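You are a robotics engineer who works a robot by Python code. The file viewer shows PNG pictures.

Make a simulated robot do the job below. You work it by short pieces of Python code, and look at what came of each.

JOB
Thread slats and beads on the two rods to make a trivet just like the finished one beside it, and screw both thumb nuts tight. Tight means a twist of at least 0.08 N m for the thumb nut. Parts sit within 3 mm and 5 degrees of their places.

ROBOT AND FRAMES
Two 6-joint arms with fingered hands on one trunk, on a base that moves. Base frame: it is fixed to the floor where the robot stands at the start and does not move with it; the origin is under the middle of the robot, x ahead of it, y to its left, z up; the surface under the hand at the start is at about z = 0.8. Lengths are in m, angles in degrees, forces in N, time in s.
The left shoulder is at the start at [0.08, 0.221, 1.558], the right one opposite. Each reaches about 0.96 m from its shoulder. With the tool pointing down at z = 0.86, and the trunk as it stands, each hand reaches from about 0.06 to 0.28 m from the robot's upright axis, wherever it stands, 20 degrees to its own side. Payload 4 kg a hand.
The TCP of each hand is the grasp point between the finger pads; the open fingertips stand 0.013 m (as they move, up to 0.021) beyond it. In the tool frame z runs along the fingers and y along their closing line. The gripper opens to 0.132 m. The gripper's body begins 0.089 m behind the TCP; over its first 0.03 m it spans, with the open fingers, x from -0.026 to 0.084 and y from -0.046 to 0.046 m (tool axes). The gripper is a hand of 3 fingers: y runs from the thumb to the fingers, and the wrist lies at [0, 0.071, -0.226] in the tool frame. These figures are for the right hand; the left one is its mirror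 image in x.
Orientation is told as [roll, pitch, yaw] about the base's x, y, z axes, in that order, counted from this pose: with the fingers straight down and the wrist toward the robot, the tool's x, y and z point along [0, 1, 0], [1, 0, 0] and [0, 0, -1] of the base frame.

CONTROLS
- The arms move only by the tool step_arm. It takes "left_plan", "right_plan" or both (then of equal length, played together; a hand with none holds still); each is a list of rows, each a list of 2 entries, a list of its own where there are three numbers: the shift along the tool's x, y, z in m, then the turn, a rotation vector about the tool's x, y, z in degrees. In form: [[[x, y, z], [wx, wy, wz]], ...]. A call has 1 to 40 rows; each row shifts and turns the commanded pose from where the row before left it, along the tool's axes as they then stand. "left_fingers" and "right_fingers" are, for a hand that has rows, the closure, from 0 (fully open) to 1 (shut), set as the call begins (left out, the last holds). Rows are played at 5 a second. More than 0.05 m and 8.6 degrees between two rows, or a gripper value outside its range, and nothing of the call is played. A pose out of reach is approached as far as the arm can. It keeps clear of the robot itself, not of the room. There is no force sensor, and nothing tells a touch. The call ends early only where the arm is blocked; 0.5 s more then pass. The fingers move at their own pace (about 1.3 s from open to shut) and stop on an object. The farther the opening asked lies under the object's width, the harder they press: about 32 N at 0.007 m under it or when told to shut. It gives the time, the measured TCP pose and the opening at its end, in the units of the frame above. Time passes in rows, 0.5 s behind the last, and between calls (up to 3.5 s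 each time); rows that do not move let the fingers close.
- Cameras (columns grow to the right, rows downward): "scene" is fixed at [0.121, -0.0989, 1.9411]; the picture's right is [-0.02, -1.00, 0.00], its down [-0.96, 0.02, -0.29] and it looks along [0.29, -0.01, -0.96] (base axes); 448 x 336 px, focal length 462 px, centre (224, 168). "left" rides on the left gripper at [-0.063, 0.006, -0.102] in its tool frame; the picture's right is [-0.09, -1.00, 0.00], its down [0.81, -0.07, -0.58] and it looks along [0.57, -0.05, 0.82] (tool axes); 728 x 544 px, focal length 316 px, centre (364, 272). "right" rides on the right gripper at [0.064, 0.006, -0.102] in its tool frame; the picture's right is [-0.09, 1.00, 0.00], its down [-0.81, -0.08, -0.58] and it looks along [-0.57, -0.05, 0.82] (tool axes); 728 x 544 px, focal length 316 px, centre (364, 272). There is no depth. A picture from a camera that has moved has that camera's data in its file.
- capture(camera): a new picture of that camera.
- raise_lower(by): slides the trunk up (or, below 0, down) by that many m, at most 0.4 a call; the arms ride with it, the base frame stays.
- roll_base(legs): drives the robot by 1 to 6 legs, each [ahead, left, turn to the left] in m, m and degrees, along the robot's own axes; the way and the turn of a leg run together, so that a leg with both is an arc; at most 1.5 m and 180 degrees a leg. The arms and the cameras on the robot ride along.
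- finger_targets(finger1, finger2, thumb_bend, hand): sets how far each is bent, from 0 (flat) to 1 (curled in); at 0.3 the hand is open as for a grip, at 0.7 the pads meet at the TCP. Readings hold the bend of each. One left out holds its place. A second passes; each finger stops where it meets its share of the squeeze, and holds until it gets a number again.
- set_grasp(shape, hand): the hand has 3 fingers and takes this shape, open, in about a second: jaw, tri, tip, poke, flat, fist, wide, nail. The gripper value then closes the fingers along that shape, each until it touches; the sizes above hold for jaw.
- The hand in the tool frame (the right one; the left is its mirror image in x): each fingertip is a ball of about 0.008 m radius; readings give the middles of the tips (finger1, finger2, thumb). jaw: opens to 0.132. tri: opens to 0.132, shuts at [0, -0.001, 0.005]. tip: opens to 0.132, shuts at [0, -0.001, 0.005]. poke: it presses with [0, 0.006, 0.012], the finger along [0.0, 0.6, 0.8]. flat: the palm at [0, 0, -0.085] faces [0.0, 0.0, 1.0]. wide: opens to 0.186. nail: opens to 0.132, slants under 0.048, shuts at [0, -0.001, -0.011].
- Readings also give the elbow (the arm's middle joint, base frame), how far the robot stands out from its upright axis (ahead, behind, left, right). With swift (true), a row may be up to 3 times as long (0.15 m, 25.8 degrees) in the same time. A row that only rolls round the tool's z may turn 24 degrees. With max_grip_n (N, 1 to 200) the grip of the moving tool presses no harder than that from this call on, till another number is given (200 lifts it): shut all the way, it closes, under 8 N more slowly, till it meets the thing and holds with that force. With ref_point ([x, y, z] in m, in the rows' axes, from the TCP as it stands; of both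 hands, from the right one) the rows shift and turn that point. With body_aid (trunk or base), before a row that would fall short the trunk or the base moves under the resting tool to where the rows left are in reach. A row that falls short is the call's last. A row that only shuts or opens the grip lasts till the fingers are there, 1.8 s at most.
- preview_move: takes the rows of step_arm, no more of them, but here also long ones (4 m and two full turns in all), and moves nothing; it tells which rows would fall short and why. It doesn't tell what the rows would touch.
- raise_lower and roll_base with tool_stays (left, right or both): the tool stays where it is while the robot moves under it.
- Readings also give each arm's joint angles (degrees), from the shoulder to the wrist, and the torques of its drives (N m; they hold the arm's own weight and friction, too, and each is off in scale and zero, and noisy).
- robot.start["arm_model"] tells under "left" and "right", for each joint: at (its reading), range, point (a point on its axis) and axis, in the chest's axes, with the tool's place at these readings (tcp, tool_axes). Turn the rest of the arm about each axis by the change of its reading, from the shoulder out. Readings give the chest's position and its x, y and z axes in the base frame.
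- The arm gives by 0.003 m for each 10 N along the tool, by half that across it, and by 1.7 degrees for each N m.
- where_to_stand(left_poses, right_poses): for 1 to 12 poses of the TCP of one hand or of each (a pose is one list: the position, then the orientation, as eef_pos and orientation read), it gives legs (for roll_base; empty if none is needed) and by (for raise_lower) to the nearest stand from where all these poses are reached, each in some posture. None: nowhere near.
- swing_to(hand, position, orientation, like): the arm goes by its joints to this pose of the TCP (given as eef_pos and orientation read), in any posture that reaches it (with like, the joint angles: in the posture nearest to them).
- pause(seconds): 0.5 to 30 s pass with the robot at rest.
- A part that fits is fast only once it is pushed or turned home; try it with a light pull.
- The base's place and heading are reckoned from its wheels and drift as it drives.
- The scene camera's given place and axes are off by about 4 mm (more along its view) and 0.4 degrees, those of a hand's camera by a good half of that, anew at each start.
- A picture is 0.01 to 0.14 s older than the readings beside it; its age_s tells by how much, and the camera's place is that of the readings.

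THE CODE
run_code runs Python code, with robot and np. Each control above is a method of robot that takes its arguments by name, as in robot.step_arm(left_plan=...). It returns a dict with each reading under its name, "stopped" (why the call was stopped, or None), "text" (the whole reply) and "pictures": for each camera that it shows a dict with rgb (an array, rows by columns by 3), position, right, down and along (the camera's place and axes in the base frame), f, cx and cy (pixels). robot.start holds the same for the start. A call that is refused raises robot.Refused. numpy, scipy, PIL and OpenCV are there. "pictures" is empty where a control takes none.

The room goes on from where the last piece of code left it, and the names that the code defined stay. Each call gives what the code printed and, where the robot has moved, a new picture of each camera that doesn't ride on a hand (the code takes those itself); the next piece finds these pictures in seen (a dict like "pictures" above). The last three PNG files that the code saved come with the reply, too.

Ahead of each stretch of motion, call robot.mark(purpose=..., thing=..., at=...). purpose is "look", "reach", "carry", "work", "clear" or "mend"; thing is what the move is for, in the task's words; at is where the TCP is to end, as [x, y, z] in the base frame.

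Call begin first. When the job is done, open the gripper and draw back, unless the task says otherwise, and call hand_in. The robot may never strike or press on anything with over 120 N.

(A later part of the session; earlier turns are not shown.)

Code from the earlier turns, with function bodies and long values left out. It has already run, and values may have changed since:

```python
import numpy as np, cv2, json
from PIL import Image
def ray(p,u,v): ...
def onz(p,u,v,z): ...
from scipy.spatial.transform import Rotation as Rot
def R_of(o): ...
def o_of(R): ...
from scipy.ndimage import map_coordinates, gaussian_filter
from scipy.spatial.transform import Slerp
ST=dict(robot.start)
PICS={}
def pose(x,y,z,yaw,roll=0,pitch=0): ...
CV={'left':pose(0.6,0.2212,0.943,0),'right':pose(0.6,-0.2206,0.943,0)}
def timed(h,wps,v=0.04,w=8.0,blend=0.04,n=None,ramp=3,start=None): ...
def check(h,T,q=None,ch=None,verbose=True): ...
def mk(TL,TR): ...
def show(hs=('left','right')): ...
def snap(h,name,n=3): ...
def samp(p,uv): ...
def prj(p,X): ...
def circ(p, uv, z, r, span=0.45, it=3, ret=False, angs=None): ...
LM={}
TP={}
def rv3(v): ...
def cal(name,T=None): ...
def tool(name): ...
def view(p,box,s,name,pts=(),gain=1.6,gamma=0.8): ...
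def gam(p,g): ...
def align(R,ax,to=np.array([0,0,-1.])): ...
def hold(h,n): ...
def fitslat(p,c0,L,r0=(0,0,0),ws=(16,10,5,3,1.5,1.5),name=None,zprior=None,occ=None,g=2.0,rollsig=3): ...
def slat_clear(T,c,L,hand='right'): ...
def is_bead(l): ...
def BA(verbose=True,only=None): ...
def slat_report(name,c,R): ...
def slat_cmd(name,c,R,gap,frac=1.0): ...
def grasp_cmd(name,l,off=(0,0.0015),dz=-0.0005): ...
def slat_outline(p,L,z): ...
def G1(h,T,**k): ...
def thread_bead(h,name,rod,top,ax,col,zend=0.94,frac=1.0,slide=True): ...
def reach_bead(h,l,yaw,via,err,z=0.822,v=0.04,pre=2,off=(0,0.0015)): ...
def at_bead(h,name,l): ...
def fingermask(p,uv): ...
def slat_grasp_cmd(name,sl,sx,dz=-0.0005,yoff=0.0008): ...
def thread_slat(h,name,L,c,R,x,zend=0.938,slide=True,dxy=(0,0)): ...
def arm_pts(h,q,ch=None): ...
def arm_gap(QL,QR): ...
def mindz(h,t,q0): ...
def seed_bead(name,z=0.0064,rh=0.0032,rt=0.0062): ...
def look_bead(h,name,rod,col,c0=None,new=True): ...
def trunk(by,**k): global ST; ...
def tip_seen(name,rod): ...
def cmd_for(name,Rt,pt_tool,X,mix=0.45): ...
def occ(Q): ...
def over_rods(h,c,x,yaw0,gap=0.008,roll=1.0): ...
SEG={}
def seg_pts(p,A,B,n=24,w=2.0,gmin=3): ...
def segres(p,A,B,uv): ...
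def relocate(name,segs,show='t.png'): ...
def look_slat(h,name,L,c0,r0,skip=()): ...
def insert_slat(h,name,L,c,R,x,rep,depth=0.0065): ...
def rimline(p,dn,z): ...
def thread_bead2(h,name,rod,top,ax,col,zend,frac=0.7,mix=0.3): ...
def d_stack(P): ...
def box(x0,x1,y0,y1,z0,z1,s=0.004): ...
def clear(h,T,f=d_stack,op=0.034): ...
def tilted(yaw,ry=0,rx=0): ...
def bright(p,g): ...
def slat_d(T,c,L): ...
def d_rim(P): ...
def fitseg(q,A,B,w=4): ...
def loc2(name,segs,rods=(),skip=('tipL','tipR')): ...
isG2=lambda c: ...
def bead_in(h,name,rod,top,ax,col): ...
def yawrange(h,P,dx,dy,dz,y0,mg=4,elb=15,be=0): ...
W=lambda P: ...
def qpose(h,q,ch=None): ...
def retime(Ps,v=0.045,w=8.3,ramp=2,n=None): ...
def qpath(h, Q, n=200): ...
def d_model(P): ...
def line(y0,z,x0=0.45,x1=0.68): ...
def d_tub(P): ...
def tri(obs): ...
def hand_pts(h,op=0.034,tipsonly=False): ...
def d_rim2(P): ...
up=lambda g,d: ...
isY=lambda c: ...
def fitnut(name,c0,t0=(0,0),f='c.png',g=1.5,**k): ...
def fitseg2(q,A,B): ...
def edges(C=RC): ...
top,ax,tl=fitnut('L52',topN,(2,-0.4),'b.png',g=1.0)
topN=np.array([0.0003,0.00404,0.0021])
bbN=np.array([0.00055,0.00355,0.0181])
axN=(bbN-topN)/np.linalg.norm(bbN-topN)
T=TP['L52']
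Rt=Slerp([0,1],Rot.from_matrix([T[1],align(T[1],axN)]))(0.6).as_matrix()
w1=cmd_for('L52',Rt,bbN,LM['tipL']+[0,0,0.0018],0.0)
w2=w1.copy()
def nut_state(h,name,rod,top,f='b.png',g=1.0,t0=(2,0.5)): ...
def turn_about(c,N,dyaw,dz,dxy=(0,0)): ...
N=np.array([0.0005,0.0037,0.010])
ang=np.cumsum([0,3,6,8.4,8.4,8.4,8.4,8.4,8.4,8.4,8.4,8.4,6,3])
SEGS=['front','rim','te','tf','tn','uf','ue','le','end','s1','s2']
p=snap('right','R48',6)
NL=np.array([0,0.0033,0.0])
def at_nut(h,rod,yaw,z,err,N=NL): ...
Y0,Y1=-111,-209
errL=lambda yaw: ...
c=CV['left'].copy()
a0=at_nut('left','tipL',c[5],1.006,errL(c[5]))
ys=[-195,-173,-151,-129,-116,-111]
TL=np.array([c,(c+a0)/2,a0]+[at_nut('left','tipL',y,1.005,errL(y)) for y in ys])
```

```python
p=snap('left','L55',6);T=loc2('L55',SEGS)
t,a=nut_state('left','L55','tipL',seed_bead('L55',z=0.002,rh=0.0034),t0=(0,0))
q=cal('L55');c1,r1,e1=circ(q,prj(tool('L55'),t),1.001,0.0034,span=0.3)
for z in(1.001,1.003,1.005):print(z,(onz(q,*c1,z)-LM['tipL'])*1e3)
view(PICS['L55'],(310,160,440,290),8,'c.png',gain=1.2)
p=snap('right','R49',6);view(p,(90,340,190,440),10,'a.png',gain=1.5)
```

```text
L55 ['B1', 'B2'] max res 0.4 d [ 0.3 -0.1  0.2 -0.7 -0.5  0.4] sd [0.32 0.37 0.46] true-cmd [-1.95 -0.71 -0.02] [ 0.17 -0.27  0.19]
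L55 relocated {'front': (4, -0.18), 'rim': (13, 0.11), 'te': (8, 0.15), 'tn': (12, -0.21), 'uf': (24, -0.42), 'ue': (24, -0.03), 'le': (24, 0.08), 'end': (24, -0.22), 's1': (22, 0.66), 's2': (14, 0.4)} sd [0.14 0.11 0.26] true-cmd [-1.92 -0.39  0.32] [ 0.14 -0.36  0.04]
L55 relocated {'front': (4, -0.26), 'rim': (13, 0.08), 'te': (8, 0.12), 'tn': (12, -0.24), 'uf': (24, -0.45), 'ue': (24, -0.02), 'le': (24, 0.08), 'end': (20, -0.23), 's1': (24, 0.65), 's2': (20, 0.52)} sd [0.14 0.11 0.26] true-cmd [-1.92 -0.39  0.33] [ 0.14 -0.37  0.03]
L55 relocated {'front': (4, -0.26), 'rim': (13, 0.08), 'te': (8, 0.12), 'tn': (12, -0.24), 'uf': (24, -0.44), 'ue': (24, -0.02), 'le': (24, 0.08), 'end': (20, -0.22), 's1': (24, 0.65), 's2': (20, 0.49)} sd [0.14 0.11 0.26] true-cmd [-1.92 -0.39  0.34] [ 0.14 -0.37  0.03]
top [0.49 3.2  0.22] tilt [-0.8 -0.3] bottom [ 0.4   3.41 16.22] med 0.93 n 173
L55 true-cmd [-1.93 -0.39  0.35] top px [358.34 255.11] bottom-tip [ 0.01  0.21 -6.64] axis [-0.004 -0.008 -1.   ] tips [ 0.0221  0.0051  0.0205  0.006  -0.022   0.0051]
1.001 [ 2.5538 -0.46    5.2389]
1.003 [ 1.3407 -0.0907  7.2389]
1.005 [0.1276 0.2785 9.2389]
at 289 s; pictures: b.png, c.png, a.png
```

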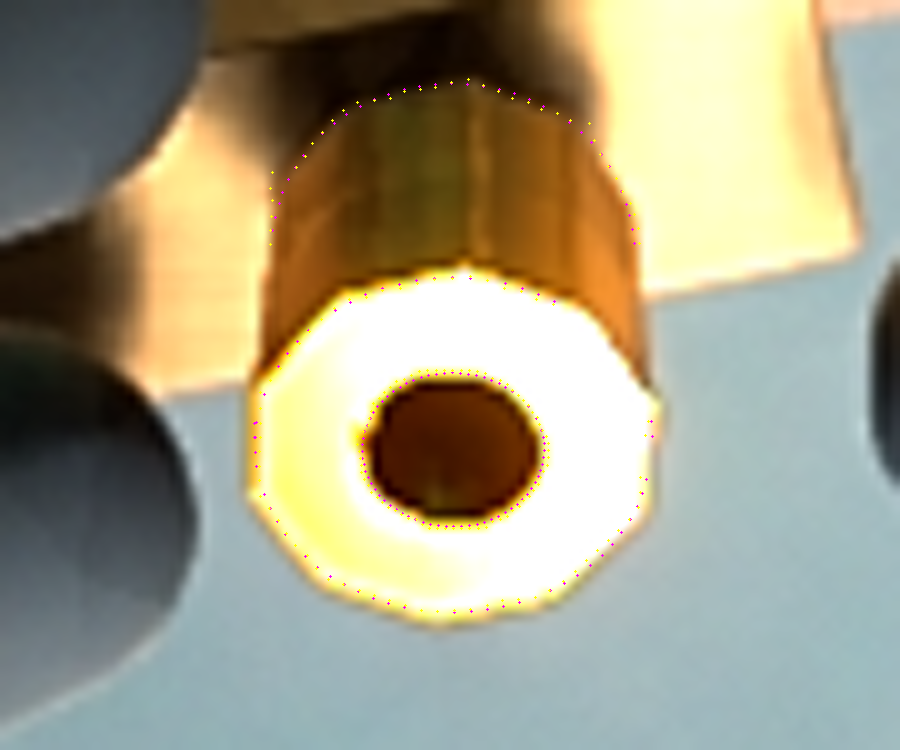

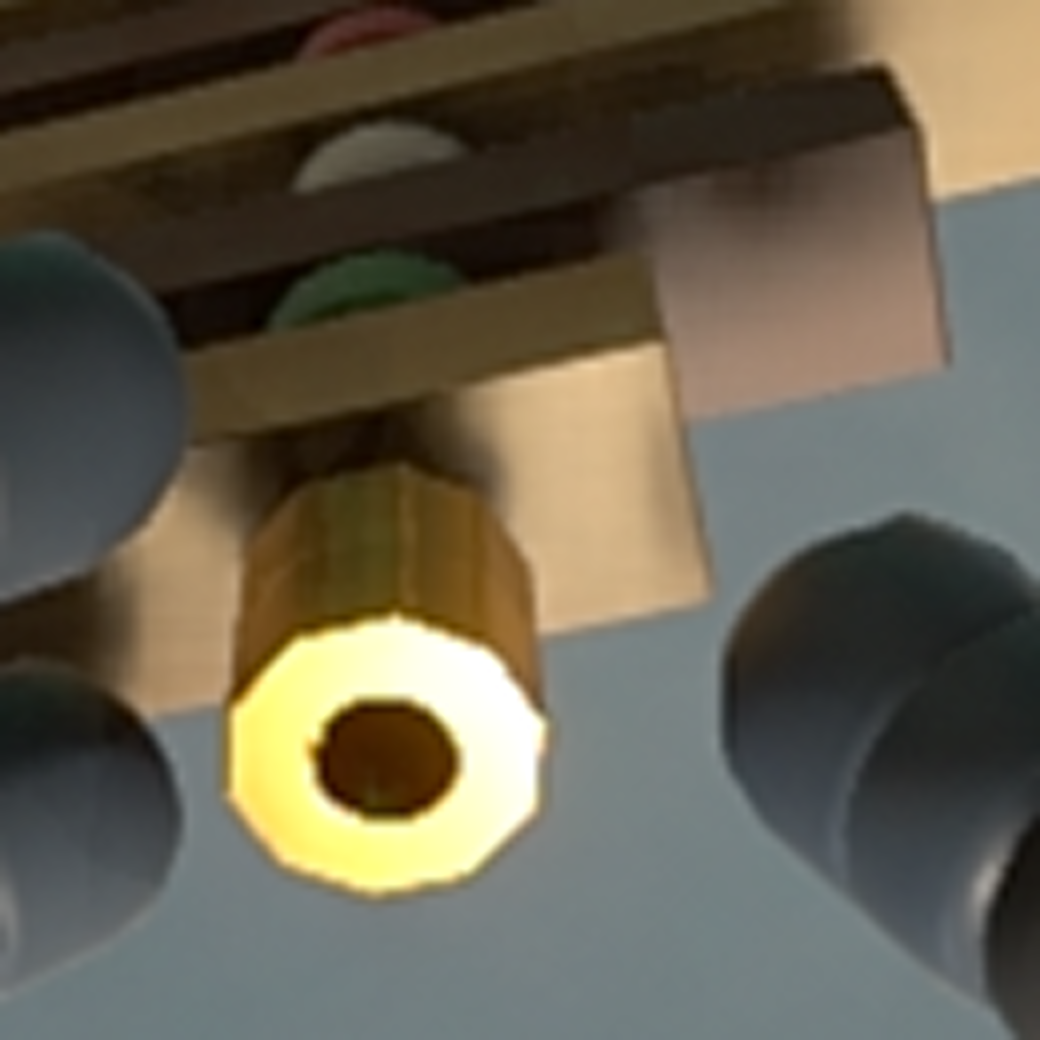

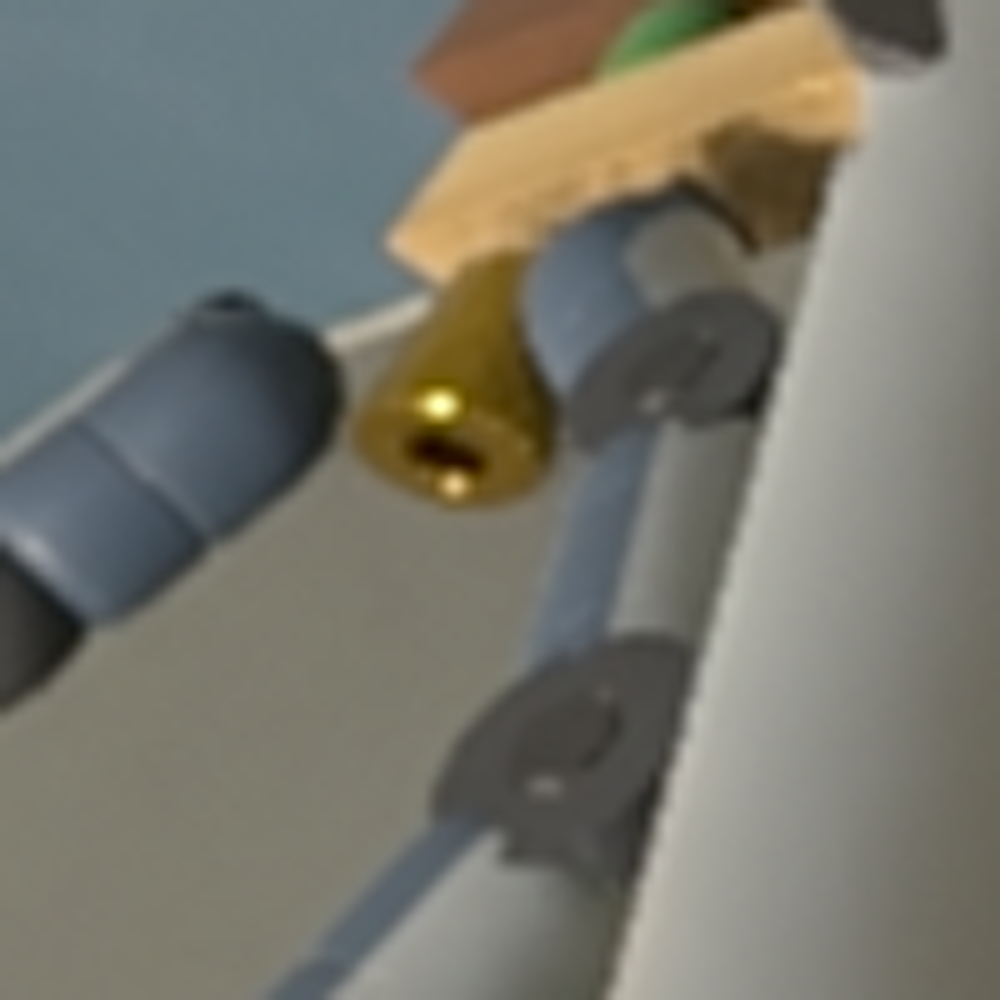

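```python
errL=lambda yaw:np.array([np.interp(yaw,[-208,-114],[-0.0031,-0.0019]),np.interp(yaw,[-208,-114],[-0.0008,-0.0005])])
errB=lambda yaw:np.array([np.interp(yaw,[-208,-114],[-0.0031,-0.0017]),np.interp(yaw,[-208,-114],[-0.0008,-0.0006])])
def stroke_L(z0,z1,grip=10,pre=2,ys=(-120,-140,-162,-184,-202,-209)):
    T=np.r_[hold('left',pre),[at_nut('left','tipL',y,z0+(z1-z0)*(y-Y0)/(Y1-Y0),errL(y)) for y in ys]]
    G1('left',T,f=1.0,max_grip_n=grip)
def back_L(z,f=0.84):
    T=np.r_[hold('left',1),[at_nut('left','tipL',y,z,errB(y)) for y in(-200,-180,-158,-136,-118,-111)]]
    G1('left',T,f=f)
def deca(name,t,a=np.array([0,0,1.]),g=0.8):
    # angle (deg, mod 36) of the decagon's corners in the tool frame
    p=gam(bright(tool(name),g),1.3);th=np.radians(np.arange(0,360,3.));R=align(np.eye(3),np.array([0,0,1.]),a)
    D=np.c_[np.cos(th),np.sin(th),0*th]@R.T;rr=np.linspace(0.0066,0.0086,41)
    pr=gaussian_filter(samp(p,prj(p,t+D[:,None]*rr[None,:,None])),(0,2,0));g_=np.linalg.norm(np.gradient(pr,axis=1),axis=2);w=g_**4;re=(w*rr).sum(1)/w.sum(1)
    re=re-gaussian_filter(re,6,mode='wrap');re=re.clip(-3e-4,3e-4);c=(re*np.exp(10j*th)).mean()
    return round(float(np.degrees(np.angle(c))/10%36),1),round(float(abs(c)*1e3),3)
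print(deca('L55',t),deca('L54',topN),deca('L53',topN))
stroke_L(1.005,1.0046)
t2,a2=nut_state('left','L56','tipL',t,f='c.png');print('corner',deca('L56',t2));dd,ok=tip_seen('L56','tipR')
back_L(1.0046)
t,a=nut_state('left','L57','tipL',t,t0=(0,0));print('corner',deca('L57',t))
p=snap('right','R50',6);view(p,(90,340,190,440),10,'a.png',gain=1.5)
```

```text
(34.3, 0.069) (10.8, 0.039) (12.8, 0.064)
left cmd [   0.4693   -0.1282    1.0046    0.        0.     -209.    ] err mm [-1.3 -0.6  0.8] deg [-0.3 -0.3 -0. ] w 0.0032 q [-44.3, 10.5, 0.0, 87.6, -11.6, -59.2, -162.2]
t 291.9 chest [0.0024, -0.0018, 1.5823] stopped None
top [-1.22  4.07  0.36] tilt [-0.   1.1] bottom [-0.93  4.08 16.35] med 0.71 n 167
L56 true-cmd [-4.24 -2.47  0.15] top px [356.41 250.88] bottom-tip [-1.19 -0.51 -7.41] axis [ 0.002 -0.018 -1.   ] tips [ 0.012   0.0048  0.0095  0.0066 -0.0105  0.0039]
corner (27.2, 0.08)
tip pred [409.344  349.0499] seen [407.662 349.515] 0.00227 0.12 [-0.9085  0.0279]
left cmd [   0.4662   -0.1237    1.0046    0.        0.     -111.    ] err mm [-1.8 -1.   0.4] deg [ 0.2 -0.2 -0. ] w 0.0195 q [-49.1, 26.2, 0.0, 64.9, -37.0, -108.3, -68.4]
t 294.8 chest [0.0026, -0.0021, 1.5823] stopped None
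top [-0.27  3.19 -0.45] tilt [-0.6 -0. ] bottom [-0.28  3.36 15.55] med 0.97 n 169
L57 true-cmd [-1.67 -0.77  0.6 ] top px [358.51 254.33] bottom-tip [-0.2  -0.06 -6.13] axis [-0.    -0.006 -1.   ] tips [ 0.0186  0.0048  0.0177  0.0069 -0.0188  0.0036]
corner (16.5, 0.065)
at 295 s; pictures: scene, c.png, b.png, a.png
```

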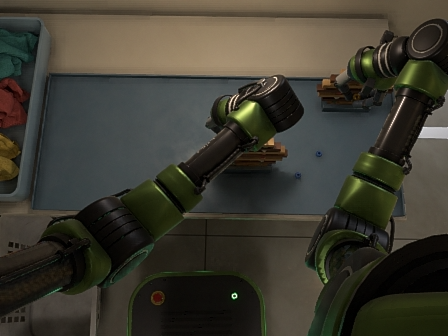

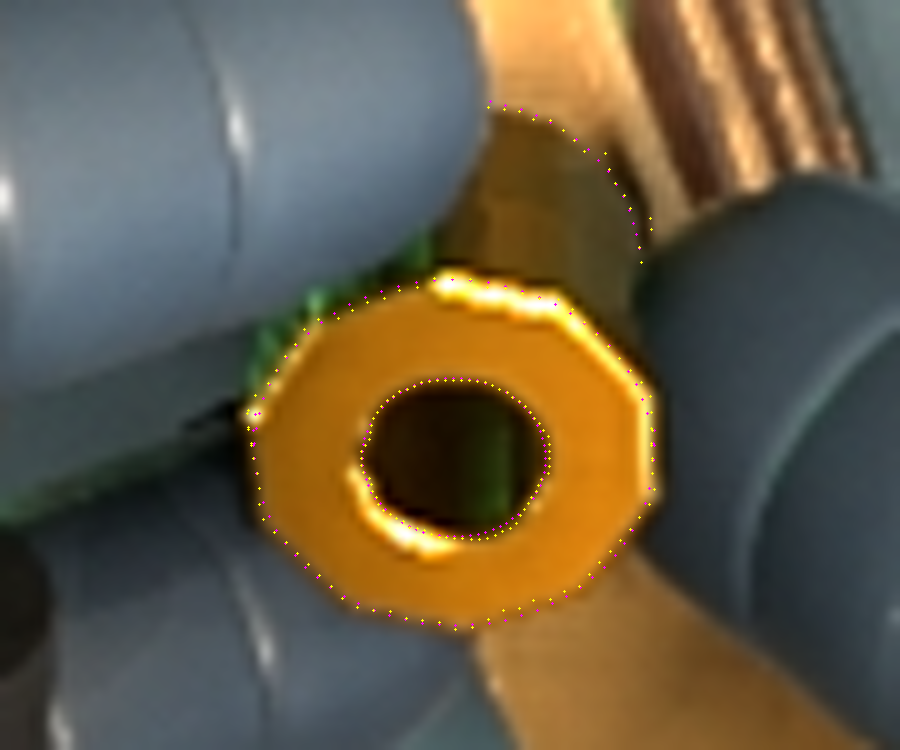

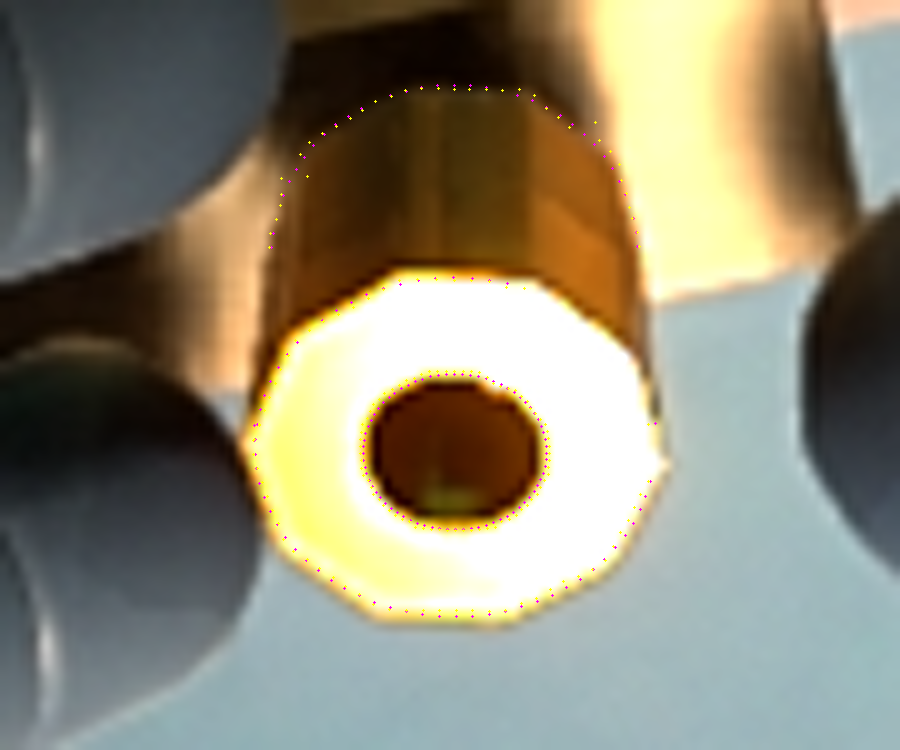

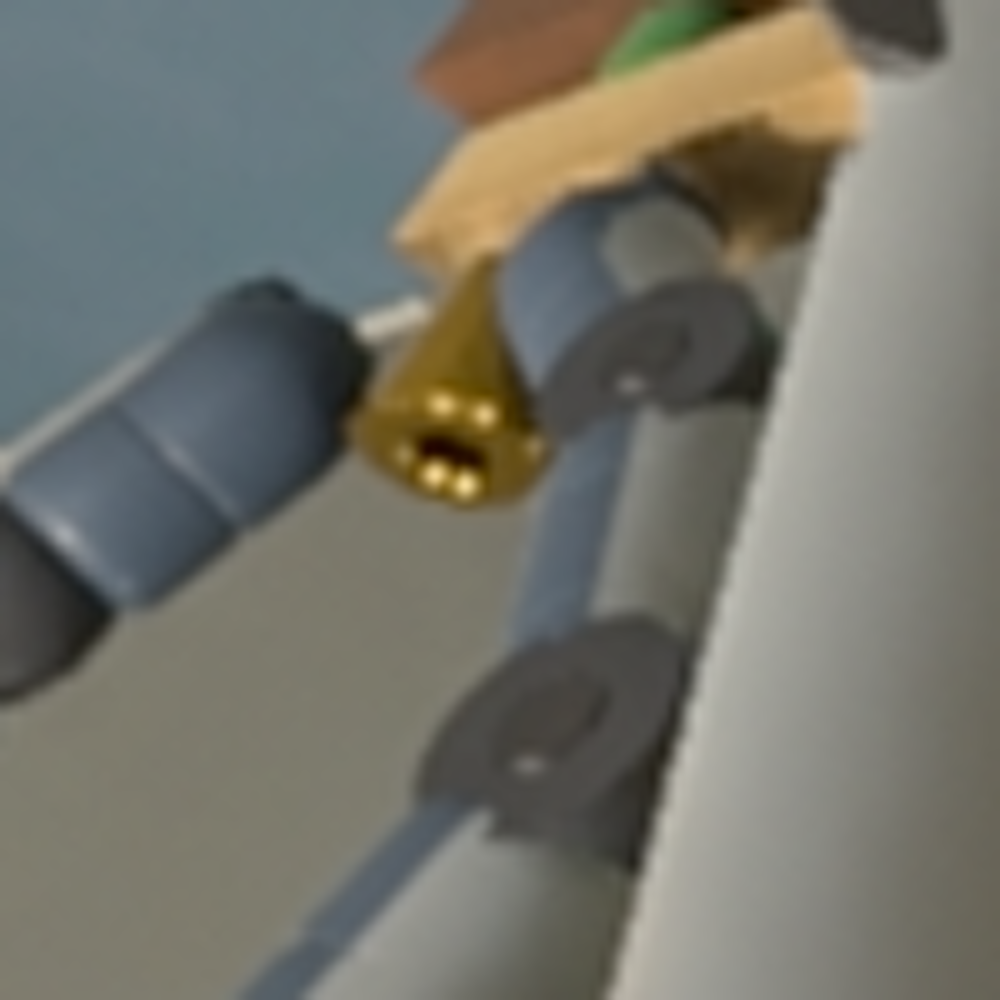

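```python
import io,contextlib
def nut_z(name,rod,z0=1.004):
    q=cal(name);uv=prj(q,LM[rod]*[1,1,0]+[0,0,z0]);best=None
    pg=gam(bright(q,0.8),1.3)
    c1,r1,e1=circ(pg,uv,z0,0.0034,span=0.45);c1,r1,e1=circ(pg,c1,z0,0.0034,span=0.3)
    d=ray(q,*c1);o=q['position'];s=((LM[rod]-o)[:2]@d[:2])/(d[:2]@d[:2]);X=o+s*d;T=q['T']
    return X[2],np.linalg.norm((X-LM[rod])[:2])*1e3,T[1].T@(X-T[0])
def side(name,ref='R49'):
    a=PICS[ref]['f32'].sum(-1).astype(np.float32);b=PICS[name]['f32'].sum(-1).astype(np.float32);out=[]
    for n_ in(ref,name):
        f=PICS[n_]['f32'][365:395,118:150];y=((f[...,0]-f[...,2])/(f.sum(-1)+20)-0.15).clip(0,0.08)/0.08
        col=y[:,14:20];out.append(col[12:].sum(0).mean())
    return round(float(out[1]-out[0]),2)
def look_L(name):
    snap('left',name,4)
    with contextlib.redirect_stdout(io.StringIO()): T=loc2(name,SEGS)
    z,lat,tt=nut_z(name,'tipL',ZN);print(name,'nut top z %.4f lat %.2f'%(z,lat),'in tool',(tt*1e3).round(1),'corner',deca(name,tt),'true-cmd',((T[0]-PICS[name]['cmd'][:3])*1e3).round(1));return z
ZN=1.005
for n_ in('L55','L57'):print(n_,nut_z(n_,'tipL',ZN))
print(side('R50'))
_show=show;show=lambda *a:None
z=1.0046;k=0
for i in range(4):
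    stroke_L(z,z-0.0005);back_L(z-0.0001);z-=0.0001;k+=1
    ZN=look_L('La%d'%k);snap('right','Ra%d'%k,4);print('side',side('Ra%d'%k),'t',ST['time'])
view(PICS['La%d'%k],(310,160,440,290),8,'c.png',gain=1.0);view(PICS['Ra%d'%k],(90,340,190,440),10,'a.png',gain=1.5)
```

```text
L55 (np.float64(1.0050684946770678), np.float64(0.3096010226303064), array([0.0005, 0.0032, 0.0003]))
L57 (np.float64(1.0052923946359853), np.float64(0.05229615336219655), array([-0.0001,  0.0032, -0.0001]))
0.06
La1 nut top z 1.0050 lat 0.09 in tool [0.8 2.5 0.6] corner (1.7, 0.063) true-cmd [-2.8 -1.2  1. ]
side -0.5 t 300.4
La2 nut top z 1.0046 lat 0.00 in tool [0.5 2.4 1.1] corner (28.5, 0.066) true-cmd [-2.5 -1.2  1.3]
side -0.6 t 305.9
La3 nut top z 1.0042 lat 0.03 in tool [1.4 2.4 0.3] corner (15.9, 0.066) true-cmd [-3.4 -1.   0.2]
side -1.24 t 311.5
La4 nut top z 1.0042 lat 0.05 in tool [0.9 2.1 1.3] corner (0.3, 0.064) true-cmd [-3.  -1.4  1.3]
side -1.56 t 317.2
at 317 s; pictures: scene, c.png, a.png
```

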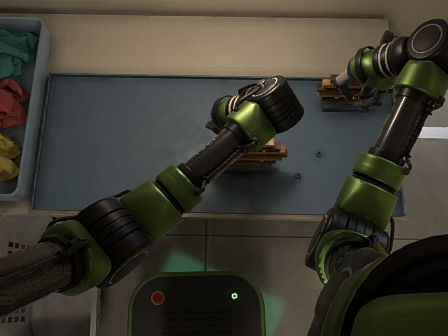

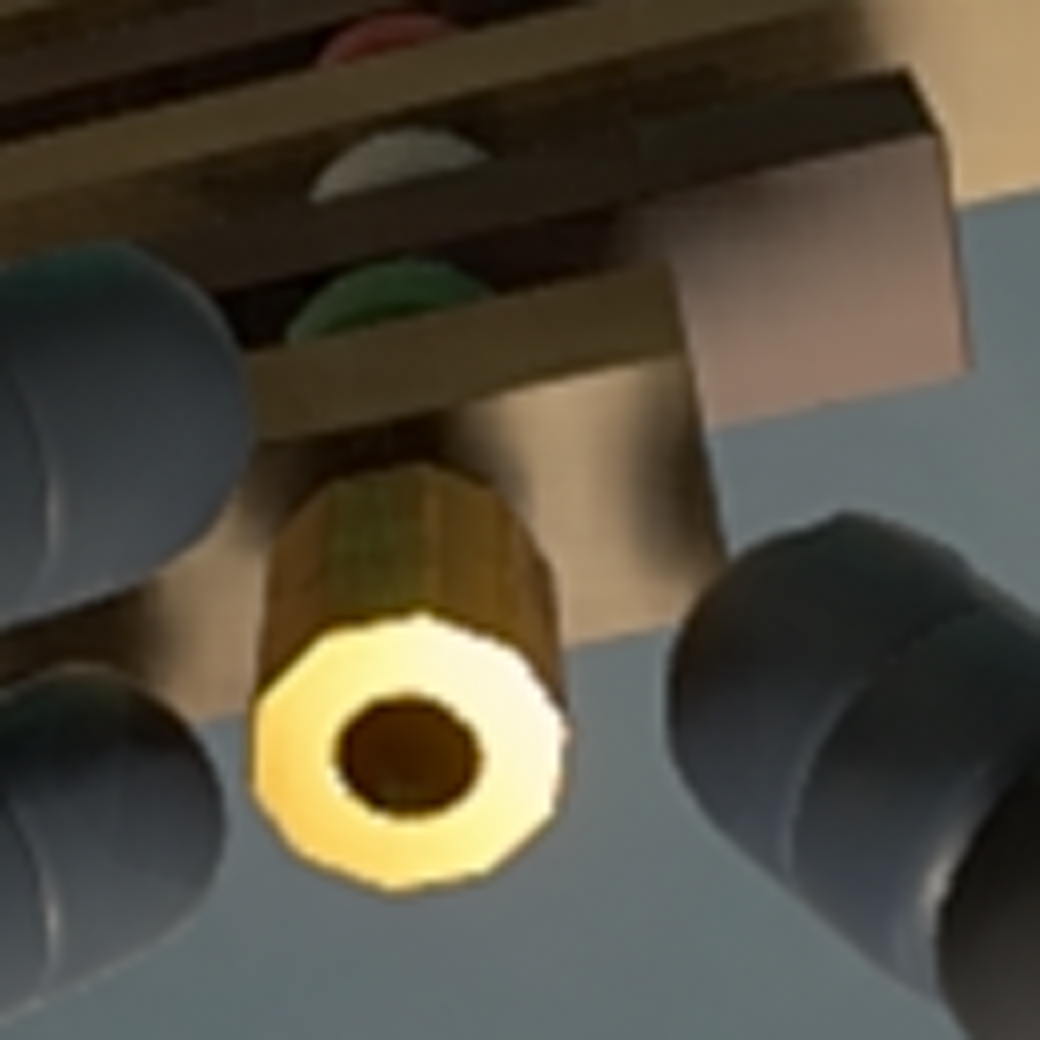

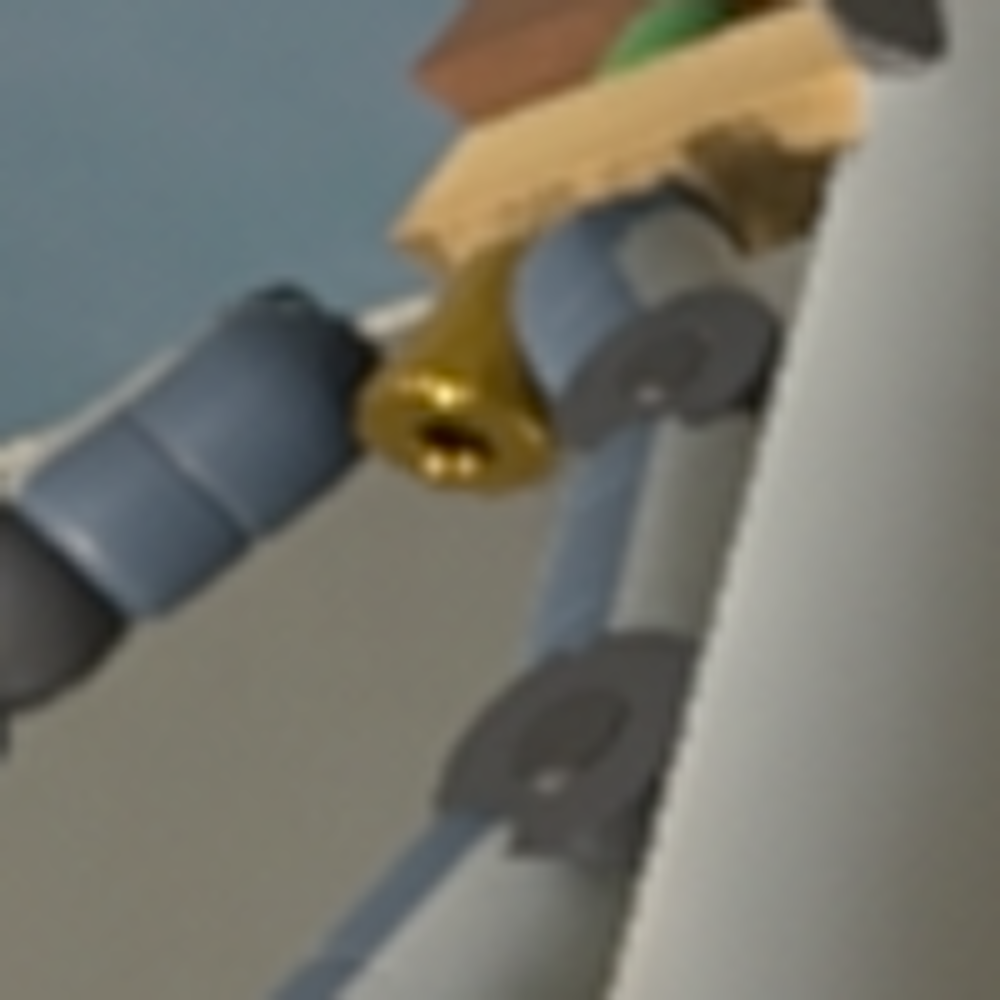

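```python
errL=lambda yaw:np.array([np.interp(yaw,[-208,-114],[-0.0029,-0.0025]),np.interp(yaw,[-208,-114],[-0.0012,-0.0010])])
errB=errL
def look_L(name):
    snap('left',name,4)
    with contextlib.redirect_stdout(io.StringIO()): T=loc2(name,SEGS)
    z,lat,tt=nut_z(name,'tipL',ZN);co=deca(name,tt);print(name,'nut top z %.4f lat %.2f'%(z,lat),'in tool',(tt*1e3).round(1),'corner',co,'true-cmd',((T[0]-PICS[name]['cmd'][:3])*1e3).round(1),end=' ');return z,co[0]
co=0.3;z=1.0041
def loop_L(n,grip=10):
    global k,ZN,co,z
    for i in range(n):
        stroke_L(z,z-0.0003,grip);z=max(1.0038,z-0.0001);back_L(z);k+=1
        ZN,c2=look_L('La%d'%k);snap('right','Ra%d'%k,4);slip=(co+98-c2+9)%36-9;co=c2
        print('slip %.1f'%slip,'side',side('Ra%d'%k),'t',ST['time'])
        if slip>10 or slip<-6: break
    view(PICS['La%d'%k],(310,160,440,290),8,'c.png',gain=1.0);view(PICS['Ra%d'%k],(90,340,190,440),10,'a.png',gain=1.5)
loop_L(7)
```

```text
La5 nut top z 1.0037 lat 0.03 in tool [-0.4  3.1  1.7] corner (15.8, 0.069) true-cmd [-2.2 -1.4  1.4] slip 10.5 side -1.83 t 322.7
at 323 s; pictures: scene, c.png, a.png
```

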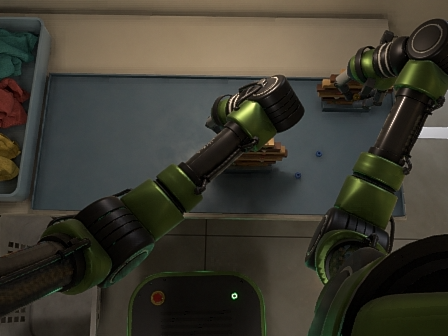

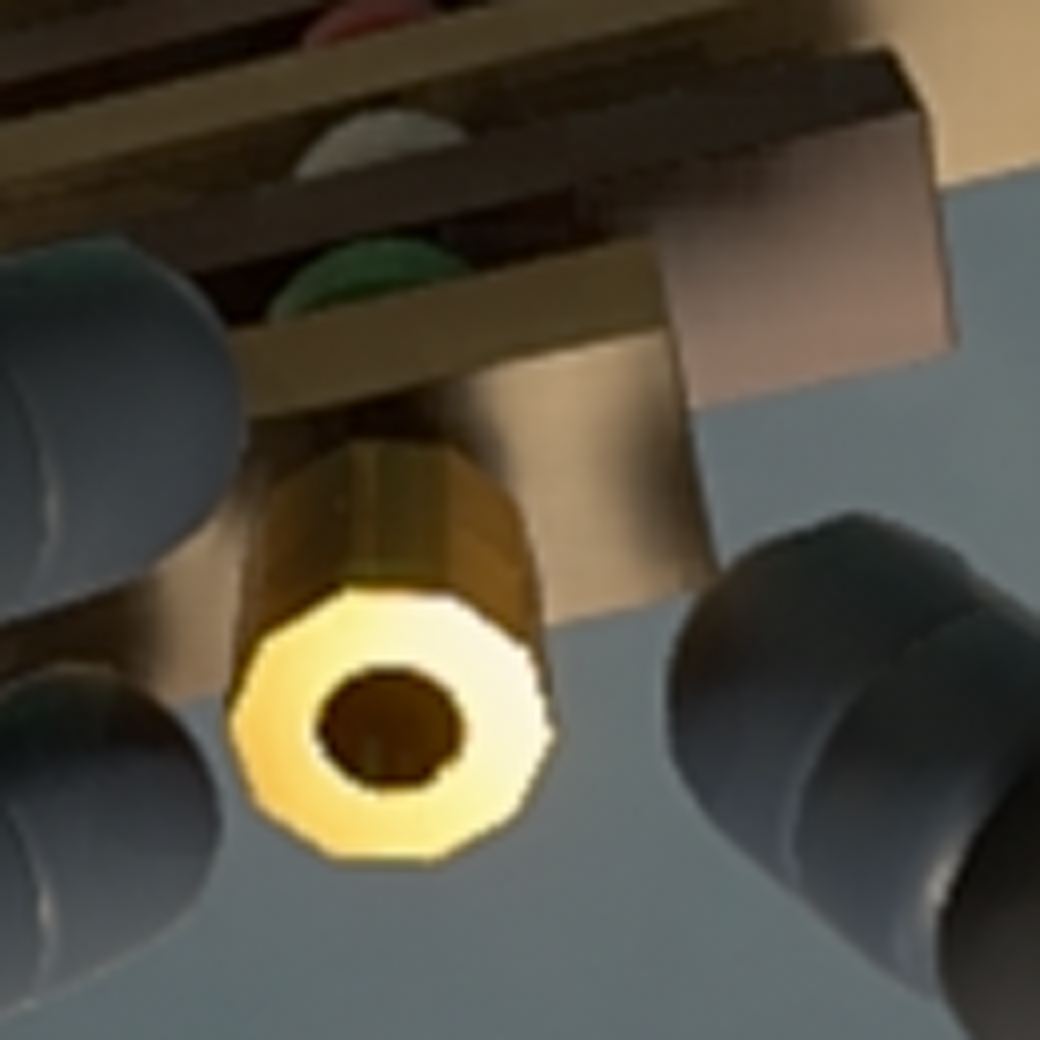

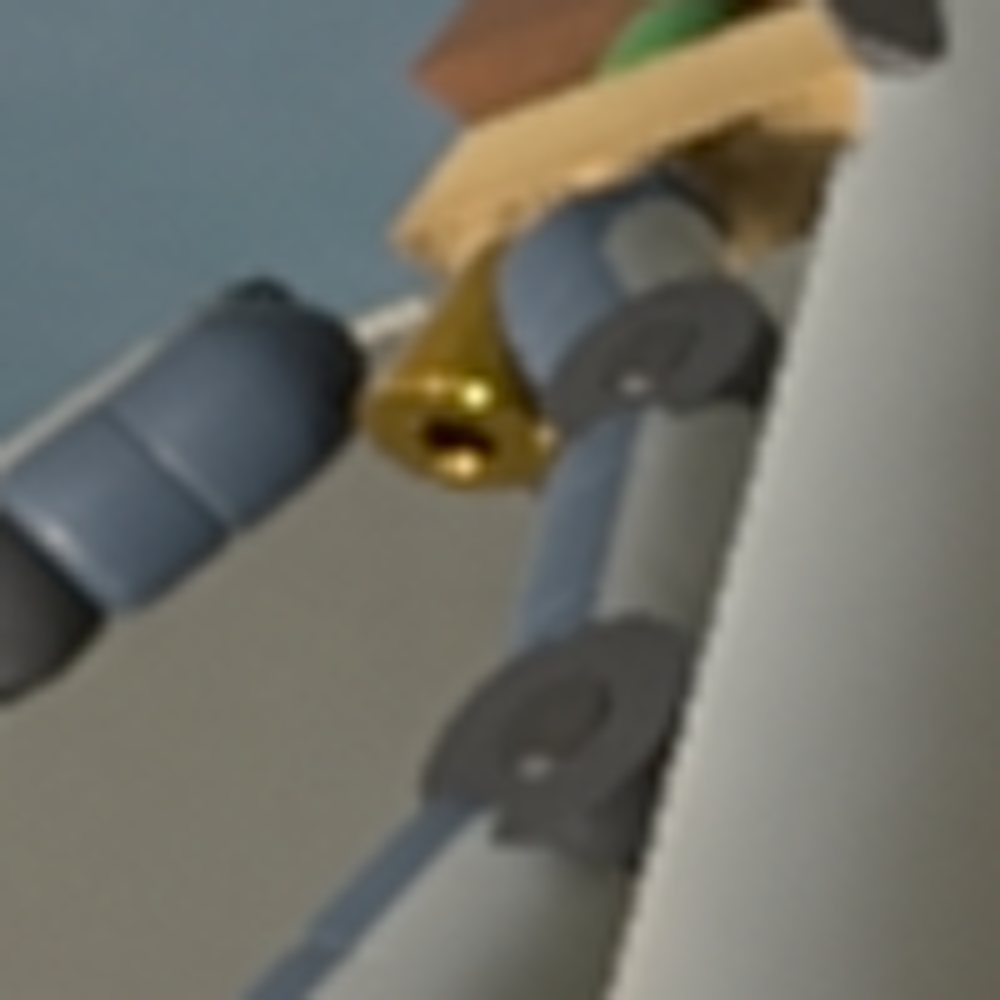

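```python
def loop_L(n,grip=10):
    global k,ZN,co,z
    for i in range(n):
        stroke_L(z,z-0.0003,grip);z=max(1.0036,z-0.0001);back_L(z);k+=1
        ZN,c2=look_L('La%d'%k);snap('right','Ra%d'%k,4);slip=(co+98-c2+6)%36-6;co=c2
        print('slip %.1f'%slip,'side',side('Ra%d'%k),'t',ST['time'])
        if slip>16: break
    view(PICS['La%d'%k],(310,160,440,290),8,'c.png',gain=1.0);view(PICS['Ra%d'%k],(90,340,190,440),10,'a.png',gain=1.5)
loop_L(7)
```

```text
La6 nut top z 1.0035 lat 0.06 in tool [-0.1  3.5  1.2] corner (0.7, 0.077) true-cmd [-2.4 -0.9  0.9] slip 5.1 side -2.32 t 328.7
La7 nut top z 1.0032 lat 0.01 in tool [0.1 2.6 2.1] corner (17.4, 0.077) true-cmd [-2.9 -1.6  1.5] slip 9.3 side -2.08 t 335.3
La8 nut top z 1.0032 lat 0.19 in tool [-0.2  2.7  2.1] corner (0.6, 0.065) true-cmd [-2.6 -1.8  1.6] slip 6.8 side -2.7 t 341.3
La9 nut top z 1.0024 lat 0.10 in tool [-1.1  2.8  1.5] corner (18.7, 0.06) true-cmd [-1.7 -1.9  0.3] slip 7.9 side -3.11 t 347.6
La10 nut top z 1.0022 lat 0.10 in tool [-1.1  3.2  1.8] corner (8.9, 0.078) true-cmd [-1.6 -1.6  0.4] slip -0.2 side -2.99 t 353.6
La11 nut top z 1.0023 lat 0.13 in tool [-0.6  3.6  1.4] corner (33.3, 0.064) true-cmd [-1.9 -1.1  0.1] slip 1.6 side -3.71 t 359.8
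La12 nut top z 1.0017 lat 0.13 in tool [-0.6  3.3  2.1] corner (18.1, 0.058) true-cmd [-2.  -1.4  0.2] slip 5.2 side -3.86 t 365.2
at 365 s; pictures: scene, c.png, a.png
```

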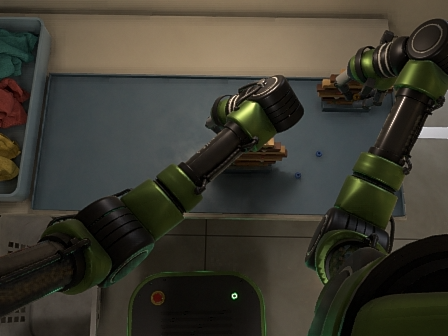

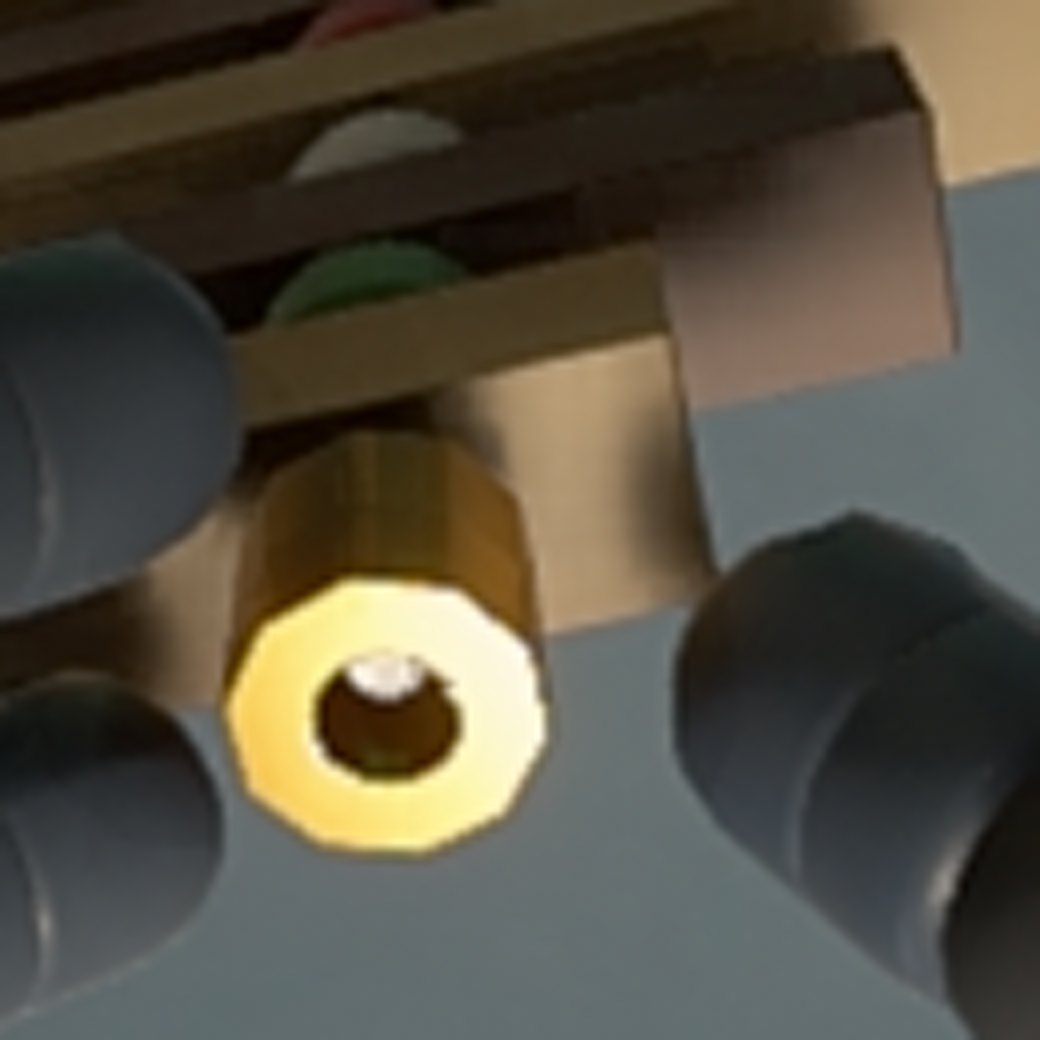

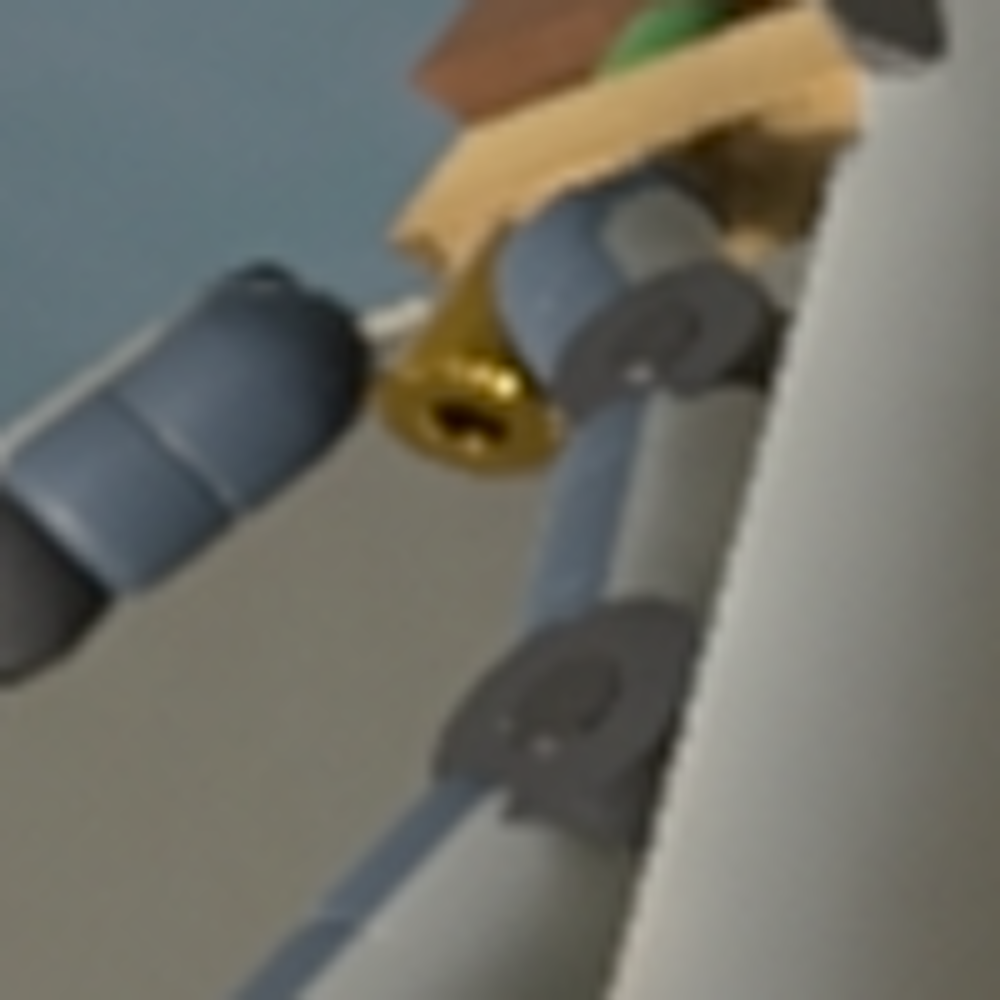

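```python
def stack_pose(name):
    q=cal(name);out=[]
    for kk in('ue','uf','te','end'):
        E=seg_pts(q,*SEG[kk],w=3);out.append(round(float(np.median(segres(q,*SEG[kk],E))),1) if len(E) else None)
    return out
loop_L(4)
```

```text
La13 nut top z 1.0011 lat 0.29 in tool [-1.4  4.3  1.9] corner (1.8, 0.07) true-cmd [-0.8 -0.3 -0.6] slip 6.3 side -4.06 t 371.1
La14 nut top z 1.0011 lat 0.21 in tool [-0.5  3.9  2.7] corner (22.0, 0.06) true-cmd [-1.7 -0.4  0.2] slip 5.8 side -4.53 t 376.6
La15 nut top z 1.0012 lat 0.19 in tool [-1.4  4.3  2.1] corner (25.4, 0.073) true-cmd [-0.8 -0.4 -0.3] slip 22.6 side -4.78 t 383.6
at 384 s; pictures: scene, c.png, a.png
```

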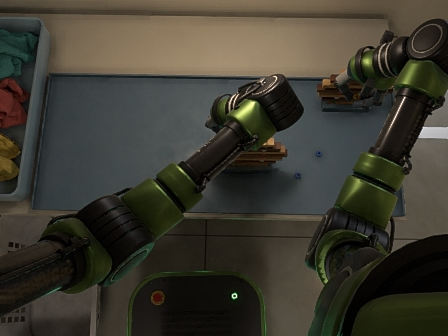

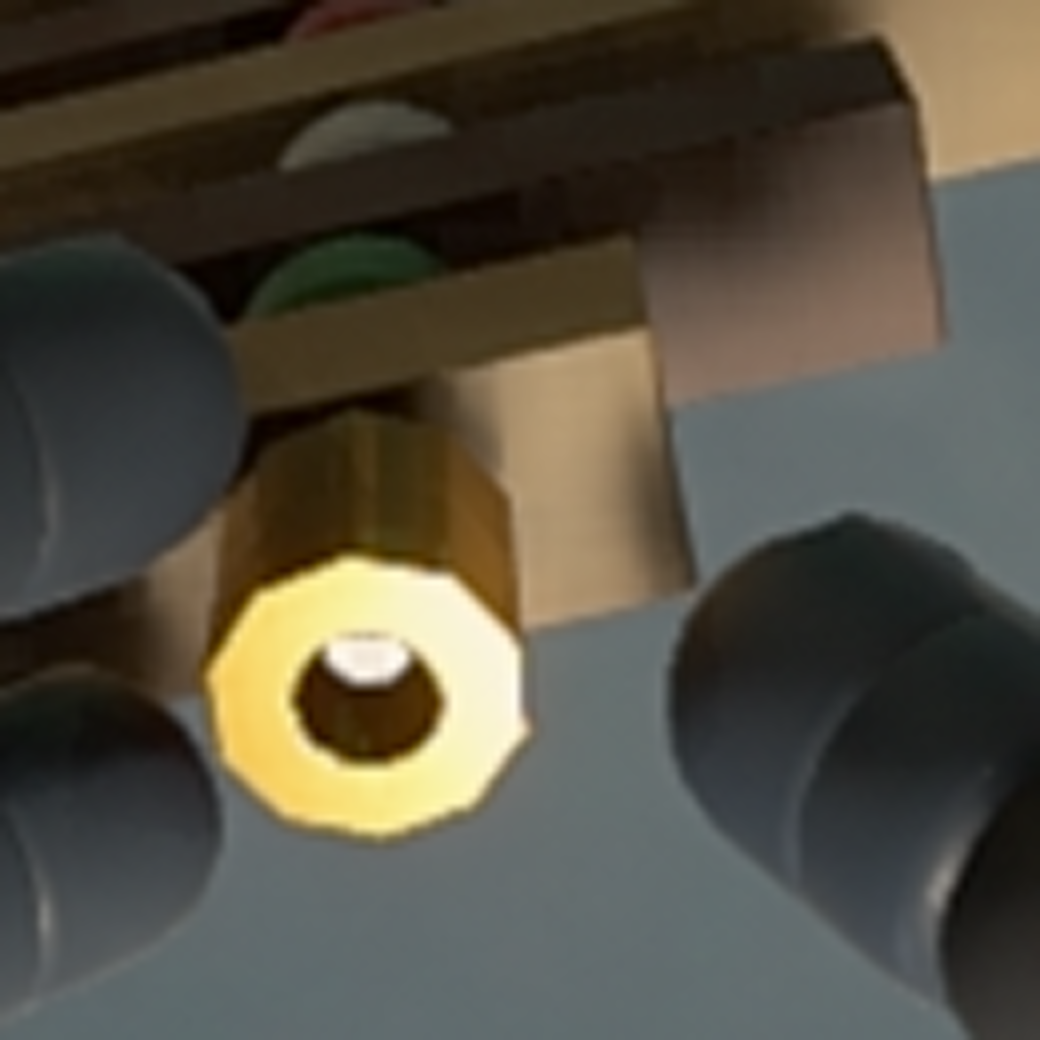

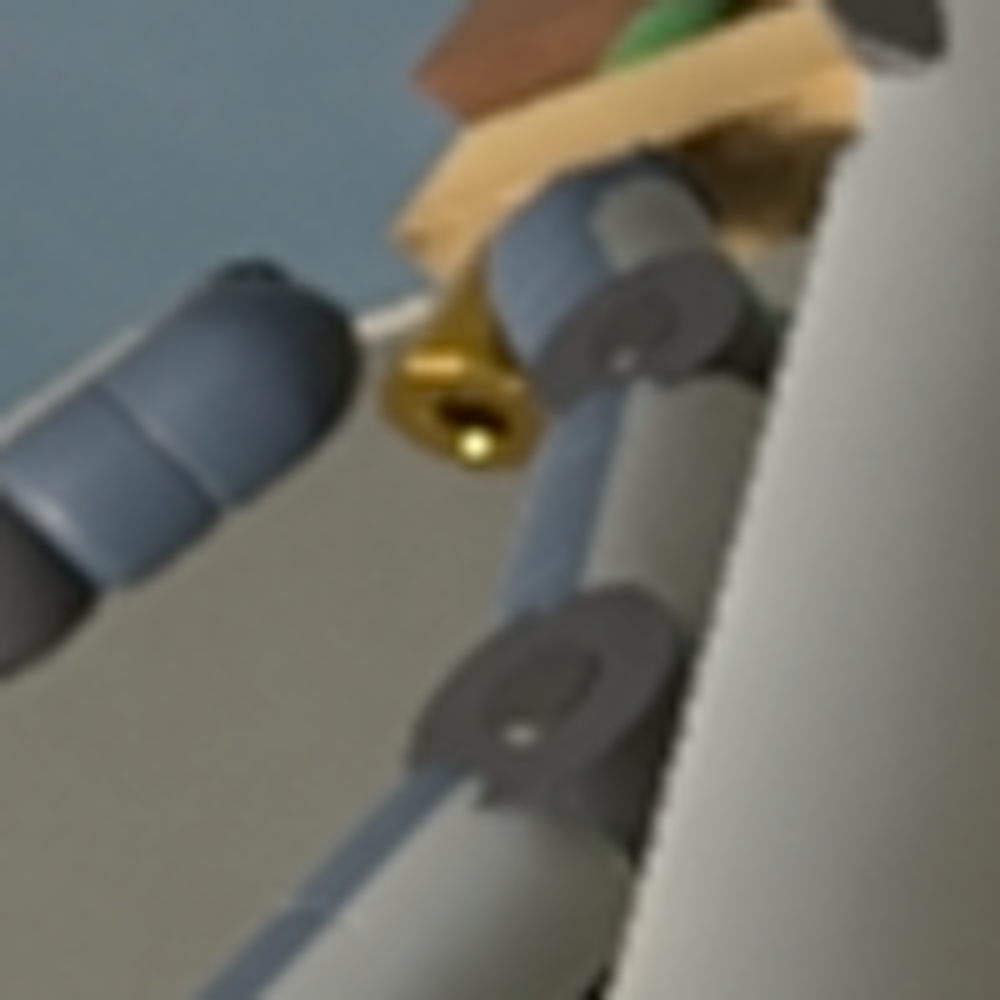

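```python
show=_show
c=CV['left'].copy();c[:3]+=R_of(c[3:])@[-0.0009,0.0006,0];c[2]=1.0036
N=np.array([0,0.0035,0])
TL=np.array([c,c,c]+[turn_about(c,N,-a,0) for a in(5,12,19,25,28)])
G1('left',TL,f=1.0,max_grip_n=22)
def held(h,name,rod):
    snap(h,name,4)
    with contextlib.redirect_stdout(io.StringIO()): T=loc2(name,SEGS)
    q=tool(name);t0=seed_bead(name,z=0.003,rh=0.0034);c1,r1,e1=circ(gam(bright(q,0.8),1.3),prj(q,t0),0.003,0.0034,span=0.3);tt=onz(q,*c1,0.003)
    co=deca(name,tt);yw=o_of(T[1])[2];print(name,'nut in tool',(tt*1e3).round(1),'corner',co,'yaw %.1f'%yw,'world corner %.1f'%((co[0]-yw)%36),'tips',np.array(ST[h+'_fingertips'])[:,1].round(4),'tau7',ST[h+'_joint torques'][-1] if h+'_joint torques' in ST else [k_ for k_ in ST if 'orq' in k_])
print('before: world corner',(25.4+111)%36)
held('left','Lb1','tipL');snap('right','Rb1',4)
view(PICS['Lb1'],(310,160,440,290),8,'c.png',gain=1.0)
Image.fromarray(np.hstack([view(PICS[n_],(100,240,300,430),4,None,gain=1.5) for n_ in('Ra15','Rb1')])).save('a.png')
```

```text
left cmd [   0.4673   -0.1245    1.0036    0.        0.     -139.    ] err mm [-0.9  0.1 -1.2] deg [-0.2 -0.1  0.3] w 0.0074 q [-49.8, 20.6, 0.0, 73.2, -40.2, -93.3, -91.4]
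t 386.2 chest [0.0035, -0.0031, 1.5832] stopped None
before: world corner 28.400000000000006
Lb1 nut in tool [0.4 4.5 3. ] corner (12.7, 0.06) yaw -138.8 world corner 7.5 tips [ 0.0102  0.0088 -0.0092] tau7 0.03
at 386 s; pictures: scene, c.png, a.png
```

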